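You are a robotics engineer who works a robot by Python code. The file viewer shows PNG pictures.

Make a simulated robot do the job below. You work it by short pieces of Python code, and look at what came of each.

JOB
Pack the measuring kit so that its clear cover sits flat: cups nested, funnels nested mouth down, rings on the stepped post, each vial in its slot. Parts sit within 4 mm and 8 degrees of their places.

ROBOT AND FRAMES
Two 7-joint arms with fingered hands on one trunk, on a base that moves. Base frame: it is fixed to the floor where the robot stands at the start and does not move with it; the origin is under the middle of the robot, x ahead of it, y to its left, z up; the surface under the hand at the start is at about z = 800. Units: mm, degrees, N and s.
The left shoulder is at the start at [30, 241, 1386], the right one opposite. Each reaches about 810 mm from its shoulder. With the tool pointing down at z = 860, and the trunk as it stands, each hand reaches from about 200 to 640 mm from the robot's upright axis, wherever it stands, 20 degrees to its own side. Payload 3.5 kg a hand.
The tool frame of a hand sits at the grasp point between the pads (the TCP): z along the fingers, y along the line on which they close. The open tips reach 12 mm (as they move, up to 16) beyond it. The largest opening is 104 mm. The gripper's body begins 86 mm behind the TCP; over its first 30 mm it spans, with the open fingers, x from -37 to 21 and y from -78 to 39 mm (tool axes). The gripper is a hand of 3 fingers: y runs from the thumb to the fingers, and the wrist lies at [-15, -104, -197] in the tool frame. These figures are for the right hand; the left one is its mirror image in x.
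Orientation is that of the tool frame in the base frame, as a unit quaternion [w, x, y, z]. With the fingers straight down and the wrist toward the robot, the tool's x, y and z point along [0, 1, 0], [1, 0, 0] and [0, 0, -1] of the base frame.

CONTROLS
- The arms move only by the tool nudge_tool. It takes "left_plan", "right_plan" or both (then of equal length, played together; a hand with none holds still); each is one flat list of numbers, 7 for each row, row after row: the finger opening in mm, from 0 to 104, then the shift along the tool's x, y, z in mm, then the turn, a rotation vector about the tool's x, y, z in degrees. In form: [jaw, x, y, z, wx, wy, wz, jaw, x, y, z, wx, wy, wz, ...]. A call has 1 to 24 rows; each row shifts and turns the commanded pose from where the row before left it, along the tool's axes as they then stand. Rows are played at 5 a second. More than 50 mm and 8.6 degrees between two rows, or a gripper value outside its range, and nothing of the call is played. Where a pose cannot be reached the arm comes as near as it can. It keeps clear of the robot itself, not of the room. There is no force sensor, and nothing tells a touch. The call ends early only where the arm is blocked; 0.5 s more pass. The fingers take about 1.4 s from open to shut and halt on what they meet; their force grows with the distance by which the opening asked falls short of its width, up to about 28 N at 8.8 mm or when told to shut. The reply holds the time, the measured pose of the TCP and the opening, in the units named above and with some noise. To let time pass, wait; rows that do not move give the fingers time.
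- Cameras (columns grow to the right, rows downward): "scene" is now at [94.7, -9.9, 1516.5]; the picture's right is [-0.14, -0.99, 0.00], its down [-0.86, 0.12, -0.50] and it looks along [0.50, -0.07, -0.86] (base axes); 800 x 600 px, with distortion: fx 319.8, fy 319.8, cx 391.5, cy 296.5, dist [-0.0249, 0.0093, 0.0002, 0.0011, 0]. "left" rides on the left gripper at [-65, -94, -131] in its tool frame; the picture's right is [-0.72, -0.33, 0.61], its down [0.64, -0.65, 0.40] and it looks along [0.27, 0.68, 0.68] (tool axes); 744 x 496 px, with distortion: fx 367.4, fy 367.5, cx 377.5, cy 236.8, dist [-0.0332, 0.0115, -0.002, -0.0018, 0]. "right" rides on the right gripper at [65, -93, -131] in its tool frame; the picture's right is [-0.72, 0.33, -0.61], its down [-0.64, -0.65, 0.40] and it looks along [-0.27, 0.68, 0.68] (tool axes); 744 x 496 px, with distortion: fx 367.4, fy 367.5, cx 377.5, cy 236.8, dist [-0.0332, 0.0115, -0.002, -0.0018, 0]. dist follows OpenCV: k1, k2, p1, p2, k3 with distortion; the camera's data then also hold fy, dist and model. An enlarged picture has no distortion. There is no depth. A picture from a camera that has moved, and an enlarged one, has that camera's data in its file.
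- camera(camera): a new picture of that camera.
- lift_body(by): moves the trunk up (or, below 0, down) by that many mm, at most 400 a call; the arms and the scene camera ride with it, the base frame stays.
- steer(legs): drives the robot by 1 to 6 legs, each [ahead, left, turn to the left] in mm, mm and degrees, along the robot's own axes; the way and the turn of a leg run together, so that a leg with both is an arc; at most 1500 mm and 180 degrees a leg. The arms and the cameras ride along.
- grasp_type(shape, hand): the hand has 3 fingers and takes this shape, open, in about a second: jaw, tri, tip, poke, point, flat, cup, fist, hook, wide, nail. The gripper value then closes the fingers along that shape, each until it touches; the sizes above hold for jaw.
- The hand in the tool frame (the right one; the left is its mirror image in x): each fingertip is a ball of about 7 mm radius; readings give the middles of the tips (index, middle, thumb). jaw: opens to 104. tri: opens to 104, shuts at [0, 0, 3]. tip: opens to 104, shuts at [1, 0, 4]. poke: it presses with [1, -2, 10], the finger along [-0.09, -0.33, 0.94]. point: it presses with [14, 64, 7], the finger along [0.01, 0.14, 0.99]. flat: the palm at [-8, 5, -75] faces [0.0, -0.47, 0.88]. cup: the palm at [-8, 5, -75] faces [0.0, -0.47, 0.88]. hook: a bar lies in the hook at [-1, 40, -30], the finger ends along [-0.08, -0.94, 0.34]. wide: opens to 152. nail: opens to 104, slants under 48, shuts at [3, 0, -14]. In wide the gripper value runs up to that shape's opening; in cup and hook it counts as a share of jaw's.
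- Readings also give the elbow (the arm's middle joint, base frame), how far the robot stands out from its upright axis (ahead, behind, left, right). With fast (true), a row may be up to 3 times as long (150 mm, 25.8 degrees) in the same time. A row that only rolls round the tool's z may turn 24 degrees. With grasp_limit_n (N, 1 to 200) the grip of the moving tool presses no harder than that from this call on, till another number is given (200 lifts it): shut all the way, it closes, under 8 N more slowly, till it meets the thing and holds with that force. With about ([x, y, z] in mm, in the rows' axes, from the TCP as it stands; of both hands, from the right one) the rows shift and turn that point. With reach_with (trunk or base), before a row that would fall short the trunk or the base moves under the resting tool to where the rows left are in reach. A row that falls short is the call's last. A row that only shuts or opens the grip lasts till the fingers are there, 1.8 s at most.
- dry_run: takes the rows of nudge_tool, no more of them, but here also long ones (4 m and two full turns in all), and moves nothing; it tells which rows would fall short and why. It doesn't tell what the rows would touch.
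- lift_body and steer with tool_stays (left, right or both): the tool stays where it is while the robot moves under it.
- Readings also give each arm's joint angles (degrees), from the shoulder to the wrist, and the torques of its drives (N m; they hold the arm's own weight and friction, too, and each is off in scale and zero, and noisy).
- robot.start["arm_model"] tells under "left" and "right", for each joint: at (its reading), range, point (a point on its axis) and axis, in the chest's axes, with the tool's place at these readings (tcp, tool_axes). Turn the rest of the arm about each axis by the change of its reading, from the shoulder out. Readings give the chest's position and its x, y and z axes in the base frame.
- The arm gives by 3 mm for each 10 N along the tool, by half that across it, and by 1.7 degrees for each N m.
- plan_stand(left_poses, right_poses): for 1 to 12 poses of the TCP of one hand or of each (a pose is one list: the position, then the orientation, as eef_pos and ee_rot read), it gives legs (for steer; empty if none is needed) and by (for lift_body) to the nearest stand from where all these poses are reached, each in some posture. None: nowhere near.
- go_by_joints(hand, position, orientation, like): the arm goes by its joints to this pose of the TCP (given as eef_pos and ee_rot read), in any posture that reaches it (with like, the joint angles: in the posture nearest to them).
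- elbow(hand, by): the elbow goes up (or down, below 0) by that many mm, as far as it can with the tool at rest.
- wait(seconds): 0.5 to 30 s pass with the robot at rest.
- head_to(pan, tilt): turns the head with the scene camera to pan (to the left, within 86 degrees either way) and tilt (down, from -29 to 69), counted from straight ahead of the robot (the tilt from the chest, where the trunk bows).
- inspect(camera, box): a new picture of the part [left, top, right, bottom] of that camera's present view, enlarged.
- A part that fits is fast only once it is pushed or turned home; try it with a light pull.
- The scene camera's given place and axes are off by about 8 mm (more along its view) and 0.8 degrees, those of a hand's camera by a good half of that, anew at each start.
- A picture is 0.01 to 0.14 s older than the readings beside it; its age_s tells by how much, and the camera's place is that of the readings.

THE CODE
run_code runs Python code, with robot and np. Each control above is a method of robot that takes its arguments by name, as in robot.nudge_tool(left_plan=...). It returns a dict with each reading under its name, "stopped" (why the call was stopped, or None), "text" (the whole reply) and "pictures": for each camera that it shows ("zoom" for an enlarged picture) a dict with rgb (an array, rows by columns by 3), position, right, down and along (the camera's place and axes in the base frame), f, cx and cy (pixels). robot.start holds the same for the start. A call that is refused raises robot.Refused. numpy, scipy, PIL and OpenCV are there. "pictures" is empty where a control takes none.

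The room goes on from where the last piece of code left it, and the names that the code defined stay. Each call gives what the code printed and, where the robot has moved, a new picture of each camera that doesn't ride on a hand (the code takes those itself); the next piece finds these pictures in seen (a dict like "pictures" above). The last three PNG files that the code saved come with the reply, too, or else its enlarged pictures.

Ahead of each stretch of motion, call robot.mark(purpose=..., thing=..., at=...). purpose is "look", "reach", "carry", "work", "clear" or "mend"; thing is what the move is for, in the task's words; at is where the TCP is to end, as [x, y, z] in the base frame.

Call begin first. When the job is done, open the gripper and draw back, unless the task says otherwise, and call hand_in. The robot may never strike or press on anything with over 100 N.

Request:
begin()

```text
The code runs in /workdir/runs/start0.
clock: 0.0
left_eef_pos: [398.4, 92.8, 1136.6]
left_ee_rot: [0.001, 0.707, 0.707, 0.0]
left_gripper_width: 103.7
left_shape: jaw
left_fingertips: [[-5.9, 58.3, 2.9], [11.1, 59.2, 3.8], [-0.9, -58.9, 1.9]]
left_joint angles: [21.2, -4.1, -27.9, 129.4, -12.8, -115.1, 20.3]
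left_joint torques: [7.37, -3.07, 0.42, 3.43, -0.06, 0.53, 0.14]
left_elbow: [153.2, 204.0, 1113.1]
right_eef_pos: [439.7, -331.4, 1133.3]
right_ee_rot: [0.0, 0.707, 0.707, -0.001]
right_gripper_width: 103.5
right_shape: jaw
right_fingertips: [[6.3, 57.7, 2.7], [-10.8, 58.8, 4.3], [-0.2, -58.9, 2.0]]
right_joint angles: [25.7, 63.0, -22.7, 123.0, 47.0, -77.6, 40.3]
right_joint torques: [7.54, 7.27, 6.05, 1.58, -0.36, 0.48, 0.04]
right_elbow: [117.7, -503.5, 1261.7]
trunk travel left (down, up): [-480.0, 274.0]
robot x, y, heading: [-0.8, 1.6, 0.1]
stands out: [516.0, 240.0, 297.0, 581.0]
chest position: [9.5, -0.1, 1384.8]
chest axes: [[0.9996, 0.0, -0.0284], [0.0, 1.0, 0.0], [0.0284, 0.0, 0.9996]]
head pan, tilt: [-7.9, 59.8]
at 0 s; pictures: scene
```

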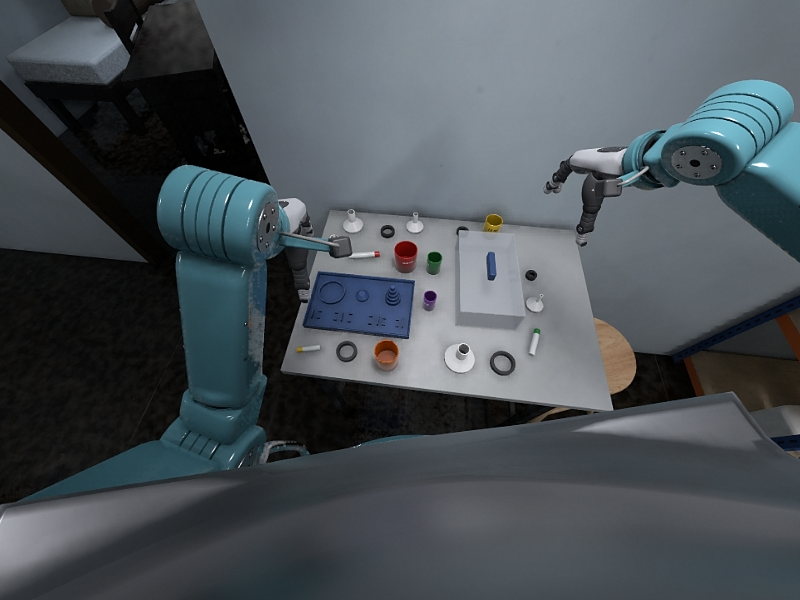

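```python
from PIL import Image
import json
s=robot.start
print({k:(v if k not in('pictures','text') else None) for k,v in s.items()})
p=s['pictures']['scene']
print({k:v for k,v in p.items() if k!='rgb'})
def save(p,name):
    Image.fromarray(p['rgb']).save(name)
Z={}
for n,box in dict(a=[270,190,450,325],b=[430,190,610,325],c=[270,270,450,405]).items():
    r=robot.inspect(camera='scene',box=box)
    Z[n]=r['pictures']['zoom']
    save(Z[n],f'z_{n}.png')
    print({k:v for k,v in Z[n].items() if k!='rgb'},Z[n]['rgb'].shape)
```

```text
{'stopped': None, 'text': None, 'clock': 0.0, 'left_eef_pos': [398.4, 92.8, 1136.6], 'left_ee_rot': [0.001, 0.707, 0.707, 0.0], 'left_gripper_width': 103.7, 'left_shape': 'jaw', 'left_fingertips': [[-5.9, 58.3, 2.9], [11.1, 59.2, 3.8], [-0.9, -58.9, 1.9]], 'left_joint angles': [21.2, -4.1, -27.9, 129.4, -12.8, -115.1, 20.3], 'left_joint torques': [7.37, -3.07, 0.42, 3.43, -0.06, 0.53, 0.14], 'left_elbow': [153.2, 204.0, 1113.1], 'right_eef_pos': [439.7, -331.4, 1133.3], 'right_ee_rot': [0.0, 0.707, 0.707, -0.001], 'right_gripper_width': 103.5, 'right_shape': 'jaw', 'right_fingertips': [[6.3, 57.7, 2.7], [-10.8, 58.8, 4.3], [-0.2, -58.9, 2.0]], 'right_joint angles': [25.7, 63.0, -22.7, 123.0, 47.0, -77.6, 40.3], 'right_joint torques': [7.54, 7.27, 6.05, 1.58, -0.36, 0.48, 0.04], 'right_elbow': [117.7, -503.5, 1261.7], 'trunk travel left (down, up)': [-480.0, 274.0], 'robot x, y, heading': [-0.8, 1.6, 0.1], 'stands out': [516.0, 240.0, 297.0, 581.0], 'chest position': [9.5, -0.1, 1384.8], 'chest axes': [[0.9996, 0.0, -0.0284], [0.0, 1.0, 0.0], [0.0284, 0.0, 0.9996]], 'head pan, tilt': [-7.9, 59.8], 'pictures': None, 'arm_model': {'left': {'at': [21.18, -4.09, -27.85, 129.44, -12.79, -115.11, 20.33], 'range': [[-66.0, 170.0], [-23.0, 147.0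], [-147.0, 147.0], [2.0, 144.0], [-164.0, 164.0], [-115.0, 115.0], [-172.0, 172.0]], 'point': [[20.0, 173.5, 0.0], [20.0, 240.5, 0.0], [52.6, 234.1, -84.2], [152.0, 205.6, -270.4], [210.4, 167.5, -207.9], [285.8, 107.9, -44.8], [320.1, 108.0, -87.8]], 'axis': [[0.0, -1.0, 0.0], [0.9325, 0.0, 0.3613], [-0.3604, 0.0714, 0.9301], [-0.4584, -0.8819, -0.1099], [-0.3985, 0.3146, -0.8615], [-0.2712, -0.9378, -0.2169], [-0.6242, -0.0002, 0.7813]], 'slides': [False, False, False, False, False, False, False], 'tcp': [395.8, 92.9, -239.0], 'tool_axes': [[-0.0002, 1.0, 0.0001], [0.9996, 0.0002, 0.0283], [0.0283, 0.0001, -0.9996]]}, 'right': {'at': [25.69, 63.04, -22.72, 122.98, 47.03, -77.62, 40.29], 'range': [[-66.0, 170.0], [-23.0, 147.0], [-147.0, 147.0], [2.0, 144.0], [-164.0, 164.0], [-115.0, 115.0], [-172.0, 172.0]], 'point': [[20.0, -173.5, 0.0], [20.0, -240.5, 0.0], [37.8, -321.2, -37.0], [107.4, -504.3, -120.7], [191.3, -466.7, -102.6], [326.7, -347.1, -46.3], [361.1, -347.1, -89.2]], 'axis': [[0.0, -1.0, 0.0], [-0.9012, 0.0, -0.4335], [0.1965, -0.8913, -0.4086], [-0.0082, -0.4182, 0.9083], [0.7155, 0.6321, 0.2975], [0.5055, -0.7624, 0.404], [0.6243, 0.0, -0.7812]], 'slides': [False, False, False, False, False, False, False], 'tcp': [436.7, -332.0, -240.5], 'tool_axes': [[-0.0005, 1.0, -0.0004], [0.9996, 0.0005, 0.0285], [0.0285, -0.0003, -0.9996]]}}}
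{'position': array([  94.7,   -9.9, 1516.5]), 'right': array([-0.1376, -0.9905,  0.    ]), 'down': array([-0.8563,  0.1189, -0.5027]), 'along': array([ 0.4979, -0.0692, -0.8645]), 'f': 319.8, 'cx': 391.5, 'cy': 296.5, 'fy': 319.8, 'dist': array([-0.0249,  0.0093,  0.0002,  0.0011,  0.    ]), 'model': 'radial', 'age_s': 0.044}
{'position': array([  94.7,   -9.9, 1516.5]), 'right': array([-0.1376, -0.9905,  0.    ]), 'down': array([-0.8563,  0.1189, -0.5027]), 'along': array([ 0.4979, -0.0692, -0.8645]), 'f': 1413.6, 'cx': 540.9, 'cy': 474.5, 'age_s': 0.044} (602, 800, 3)
{'position': array([  94.7,   -9.9, 1516.5]), 'right': array([-0.1376, -0.9905,  0.    ]), 'down': array([-0.8563,  0.1189, -0.5027]), 'along': array([ 0.4979, -0.0692, -0.8645]), 'f': 1405.8, 'cx': -169.4, 'cy': 474.2, 'age_s': 0.044} (602, 800, 3)
{'position': array([  94.7,   -9.9, 1516.5]), 'right': array([-0.1376, -0.9905,  0.    ]), 'down': array([-0.8563,  0.1189, -0.5027]), 'along': array([ 0.4979, -0.0692, -0.8645]), 'f': 1413.6, 'cx': 540.9, 'cy': 118.1, 'age_s': 0.044} (602, 800, 3)
at 0 s; pictures: z_a.png, z_b.png, z_c.png
```

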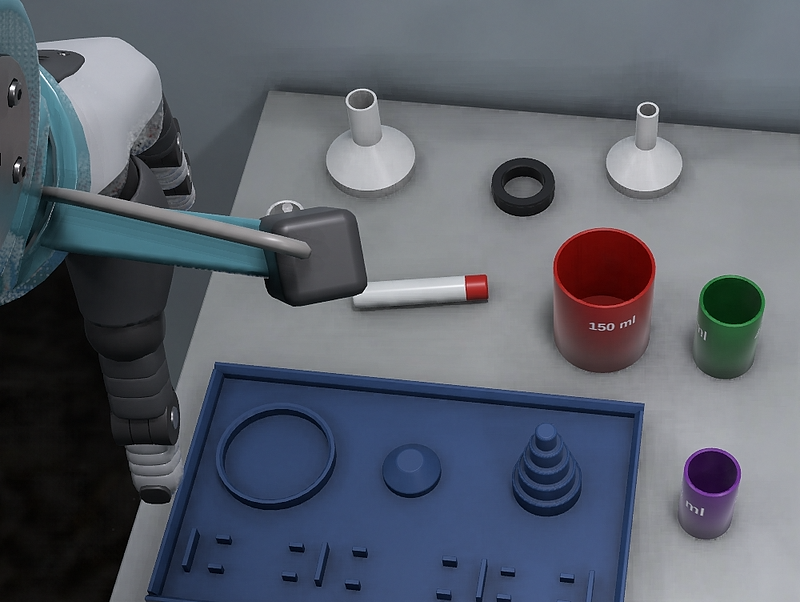

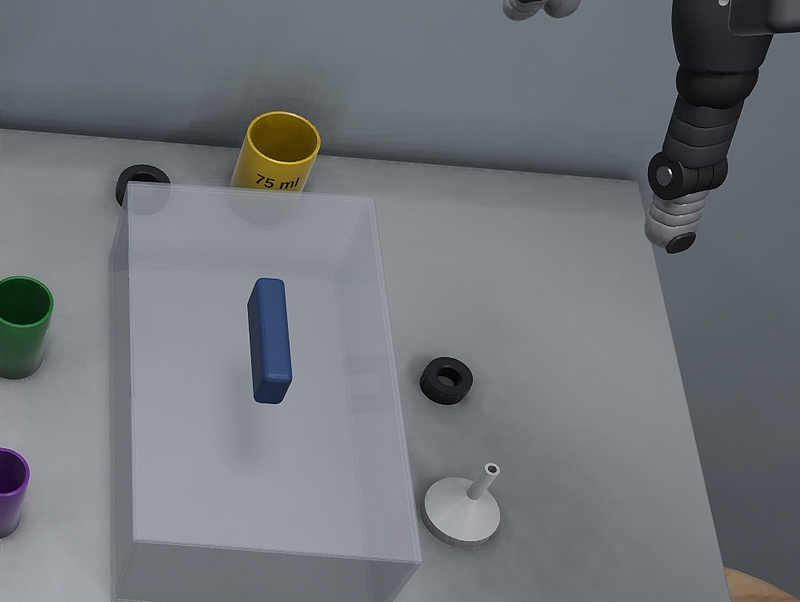

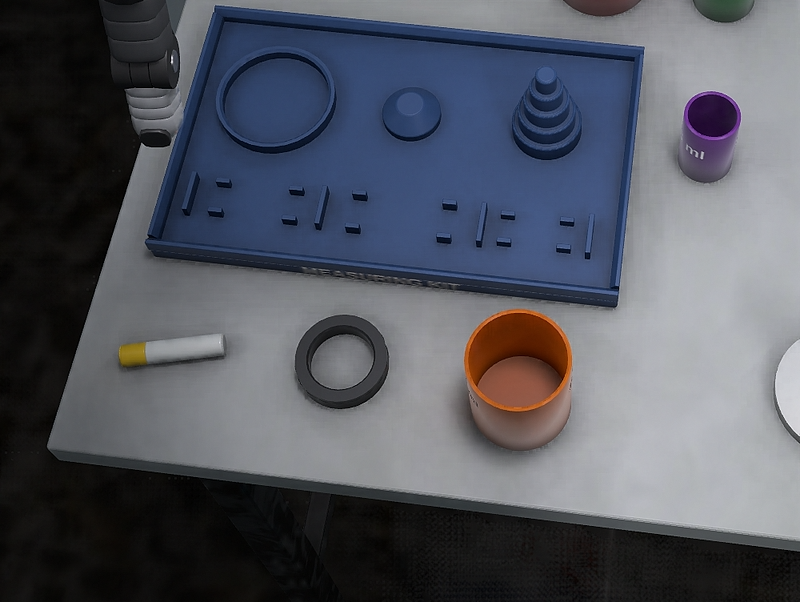

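```python
r=robot.inspect(camera='scene',box=[430,270,610,405]); Z['d']=r['pictures']['zoom']; save(Z['d'],'z_d.png')
L0=robot.camera(camera='left')['pictures']['left']; save(L0,'L0.png')
R0=robot.camera(camera='right')['pictures']['right']; save(R0,'R0.png')
print({k:v for k,v in L0.items() if k!='rgb'})
print({k:v for k,v in R0.items() if k!='rgb'})
```

```text
{'position': array([ 305.5,   27.6, 1268.2]), 'right': array([-0.326 , -0.7204, -0.6121]), 'down': array([-0.6532,  0.6398, -0.4051]), 'along': array([ 0.6835,  0.2678, -0.6791]), 'f': 367.4, 'cx': 377.5, 'cy': 236.8, 'fy': 367.5, 'dist': array([-0.0332,  0.0115, -0.002 , -0.0018,  0.    ]), 'model': 'radial', 'age_s': 0.027}
{'position': array([ 345.6, -267.9, 1264.9]), 'right': array([ 0.3266, -0.7186,  0.6141]), 'down': array([-0.6534, -0.6411, -0.4027]), 'along': array([ 0.6831, -0.2697, -0.6788]), 'f': 367.4, 'cx': 377.5, 'cy': 236.8, 'fy': 367.5, 'dist': array([-0.0332,  0.0115, -0.002 , -0.0018,  0.    ]), 'model': 'radial', 'age_s': 0.033}
at 0 s; pictures: z_d.png, L0.png, R0.png
```

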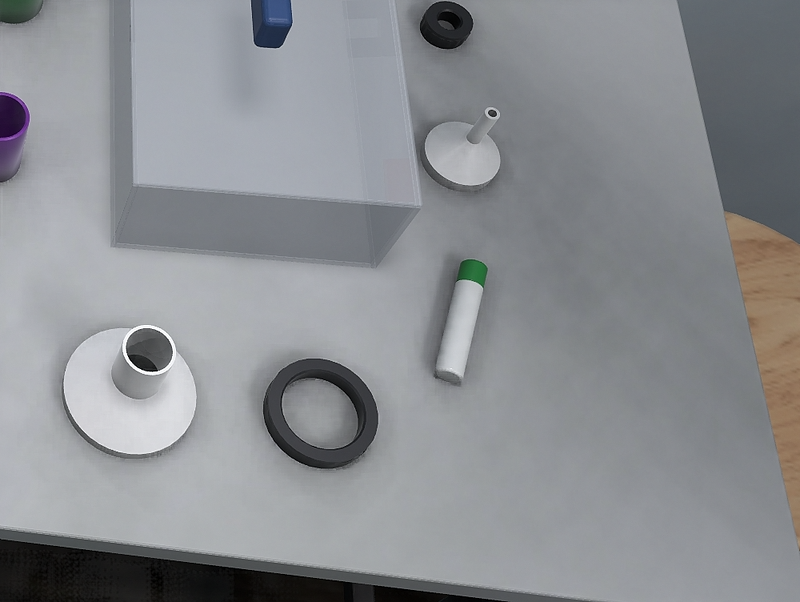

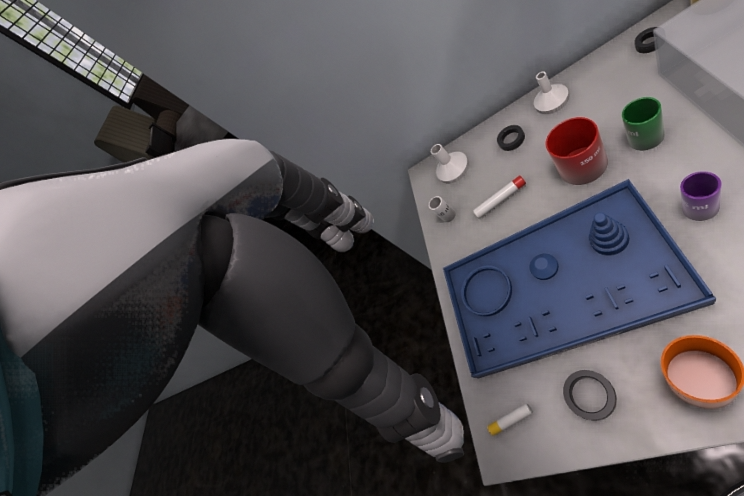

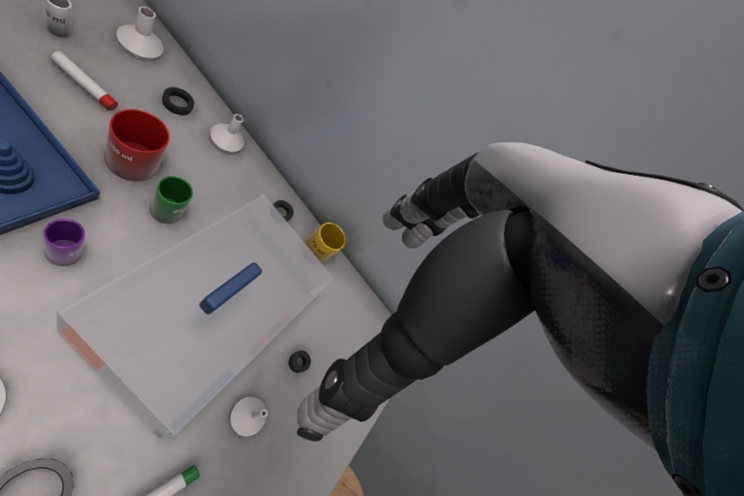

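```python
def zoom(cam,box,name=None):
    r=robot.inspect(camera=cam,box=[int(b) for b in box]); p=r['pictures']['zoom']
    if name: save(p,name+'.png'); Z[name]=p
    return p
zoom('scene',[295,260,425,350],'s_tray')
zoom('left',[430,170,730,390],'l_tray')
zoom('left',[400,60,600,230],'l_far')
for n in ['s_tray','l_tray','l_far']: print({k:v for k,v in Z[n].items() if k!='rgb'},Z[n]['rgb'].shape)
```

```text
{'position': array([  94.7,   -9.9, 1516.5]), 'right': array([-0.1376, -0.9905,  0.    ]), 'down': array([-0.8563,  0.1189, -0.5027]), 'along': array([ 0.4979, -0.0692, -0.8645]), 'f': 1962.2, 'cx': 594.3, 'cy': 248.3, 'age_s': 0.044} (602, 800, 3)
{'position': array([ 305.5,   27.6, 1268.2]), 'right': array([-0.326 , -0.7204, -0.6121]), 'down': array([-0.6532,  0.6398, -0.4051]), 'along': array([ 0.6835,  0.2678, -0.6791]), 'f': 812.2, 'cx': -88.2, 'cy': 149.7, 'age_s': 0.027} (500, 744, 3)
{'position': array([ 305.5,   27.6, 1268.2]), 'right': array([-0.326 , -0.7204, -0.6121]), 'down': array([-0.6532,  0.6398, -0.4051]), 'along': array([ 0.6835,  0.2678, -0.6791]), 'f': 1064.7, 'cx': 10.9, 'cy': 519.3, 'age_s': 0.027} (500, 744, 3)
at 0 s; pictures: s_tray.png, l_tray.png, l_far.png
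```

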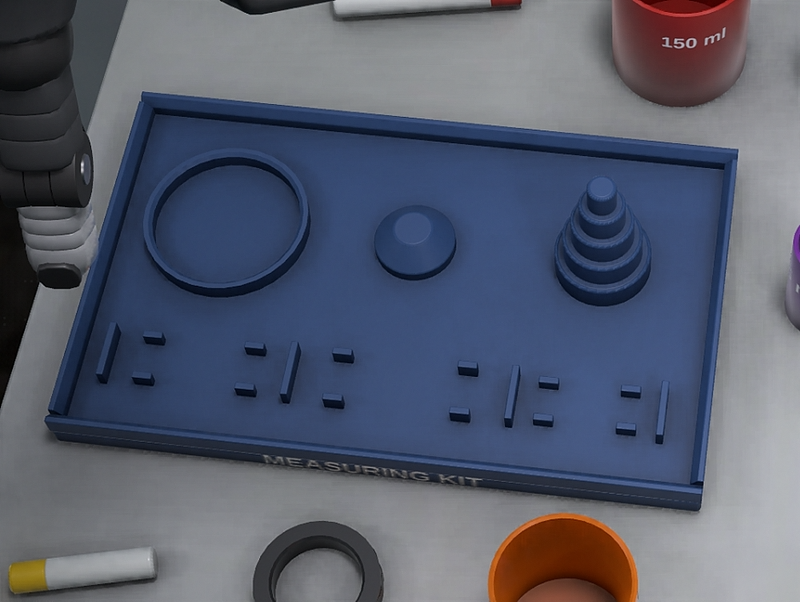

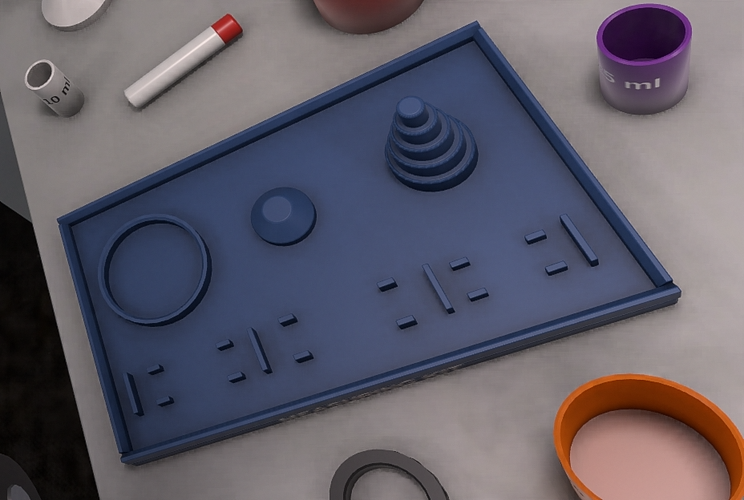

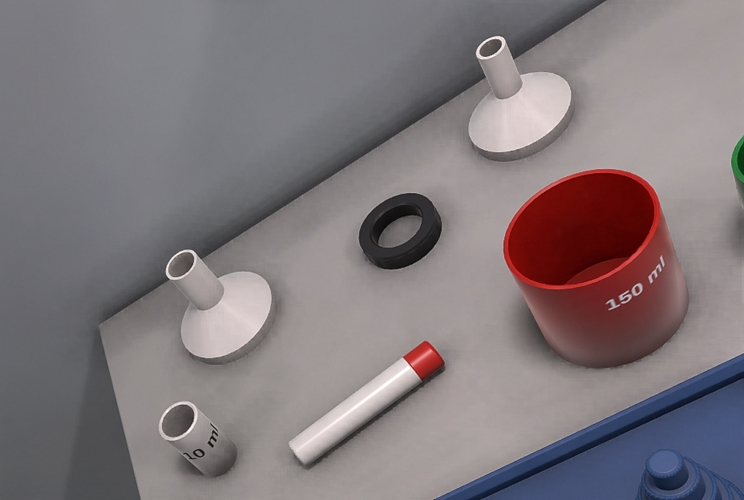

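```python
import cv2, time
from scipy.optimize import least_squares
from scipy.spatial.transform import Rotation as Rot
class Cam:
    def __init__(s,p):
        s.rgb=p['rgb']; s.pos=np.array(p['position'],float)
        R=np.array([p['right'],p['down'],p['along']],float)
        U,_,Vt=np.linalg.svd(R); s.R=U@Vt
        s.f=p['f']; s.cx=p['cx']; s.cy=p['cy']; s.dist=p.get('dist',None)
        s.pos0=s.pos.copy(); s.R0=s.R.copy()
    def proj(s,P):
        P=np.atleast_2d(np.array(P,float)); q=(P-s.pos)@s.R.T
        x=q[:,0]/q[:,2]; y=q[:,1]/q[:,2]
        if s.dist is not None:
            k1,k2,p1,p2,k3=s.dist; r2=x*x+y*y; k=1+k1*r2+k2*r2*r2+k3*r2**3
            x,y=x*k+2*p1*x*y+p2*(r2+2*x*x), y*k+p1*(r2+2*y*y)+2*p2*x*y
        return np.stack([s.f*x+s.cx,s.f*y+s.cy],1)
    def ray(s,uv):
        uv=np.atleast_2d(np.array(uv,float))
        if s.dist is not None:
            K=np.array([[s.f,0,s.cx],[0,s.f,s.cy],[0,0,1]])
            xy=cv2.undistortPoints(uv.reshape(-1,1,2),K,np.array(s.dist)).reshape(-1,2)
        else: xy=(uv-[s.cx,s.cy])/s.f
        d=np.c_[xy,np.ones(len(xy))]@s.R
        return d/np.linalg.norm(d,axis=1)[:,None]
    def onz(s,uv,z):
        d=s.ray(uv); t=(z-s.pos[2])/d[:,2]
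        return s.pos+d*t[:,None]
def mosaic(cam,box,scale=6,ov=10):
    W,H=(800,600) if cam=='scene' else (744,496)
    tw,th=W//scale,H//scale
    nx=max(1,int(np.ceil((box[2]-box[0]-ov)/(tw-ov)))); ny=max(1,int(np.ceil((box[3]-box[1]-ov)/(th-ov))))
    xs=np.linspace(box[0],max(box[0],box[2]-tw),nx); ys=np.linspace(box[1],max(box[1],box[3]-th),ny)
    tiles=[]
    for y in ys:
        for x in xs:
            x=int(min(x,W-tw)); y=int(min(y,H-th))
            tiles.append(robot.inspect(camera=cam,box=[x,y,x+tw,y+th])['pictures']['zoom'])
    f=(319.8 if cam=='scene' else 367.4)*scale
    lo=np.min([[-t['cx']/t['f'],-t['cy']/t['f']] for t in tiles],0)
    hi=np.max([[(t['rgb'].shape[1]-t['cx'])/t['f'],(t['rgb'].shape[0]-t['cy'])/t['f']] for t in tiles],0)
    cx,cy=np.round(-lo*f); w,h=np.ceil((hi-lo)*f).astype(int)
    acc=np.zeros((h,w,3),np.float32); ws=np.zeros((h,w),np.float32)
    for t in tiles:
        k=f/t['f']; M=np.array([[k,0,cx-k*t['cx']],[0,k,cy-k*t['cy']]])
        hh,ww=t['rgb'].shape[:2]
        wy=np.minimum(np.arange(hh),np.arange(hh)[::-1]).clip(0,40)[:,None]; wx=np.minimum(np.arange(ww),np.arange(ww)[::-1]).clip(0,40)[None]
        wt=(wy*wx).astype(np.float32)
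        a=cv2.warpAffine(t['rgb'].astype(np.float32),M,(w,h),flags=cv2.INTER_LINEAR); b=cv2.warpAffine(wt,M,(w,h))
        acc+=a*b[...,None]; ws+=b
    rgb=(acc/np.maximum(ws,1e-3)[...,None]).clip(0,255).astype(np.uint8)
    p=dict(rgb=rgb,position=np.mean([t['position'] for t in tiles],0),right=np.mean([t['right'] for t in tiles],0),down=np.mean([t['down'] for t in tiles],0),along=np.mean([t['along'] for t in tiles],0),f=f,cx=cx,cy=cy)
    return Cam(p)
t=time.time()
MS=mosaic('scene',[275,195,620,415]); print(MS.rgb.shape,time.time()-t)
Image.fromarray(MS.rgb).save('MS.png')
```

```text
(1337, 2090, 3) 25.92238712310791
at 0 s; pictures: none, as the robot has not moved
```

```python
t=time.time()
ML=mosaic('left',[400,0,744,496],scale=4); print(ML.rgb.shape,time.time()-t)
Image.fromarray(ML.rgb).save('ML.png')
MR=mosaic('right',[0,0,400,496],scale=4); print(MR.rgb.shape,time.time()-t)
Image.fromarray(MR.rgb).save('MR.png')
```

```text
(2047, 1430, 3) 22.401517391204834
(2029, 1639, 3) 53.783374547958374
at 0 s; pictures: none, as the robot has not moved
```

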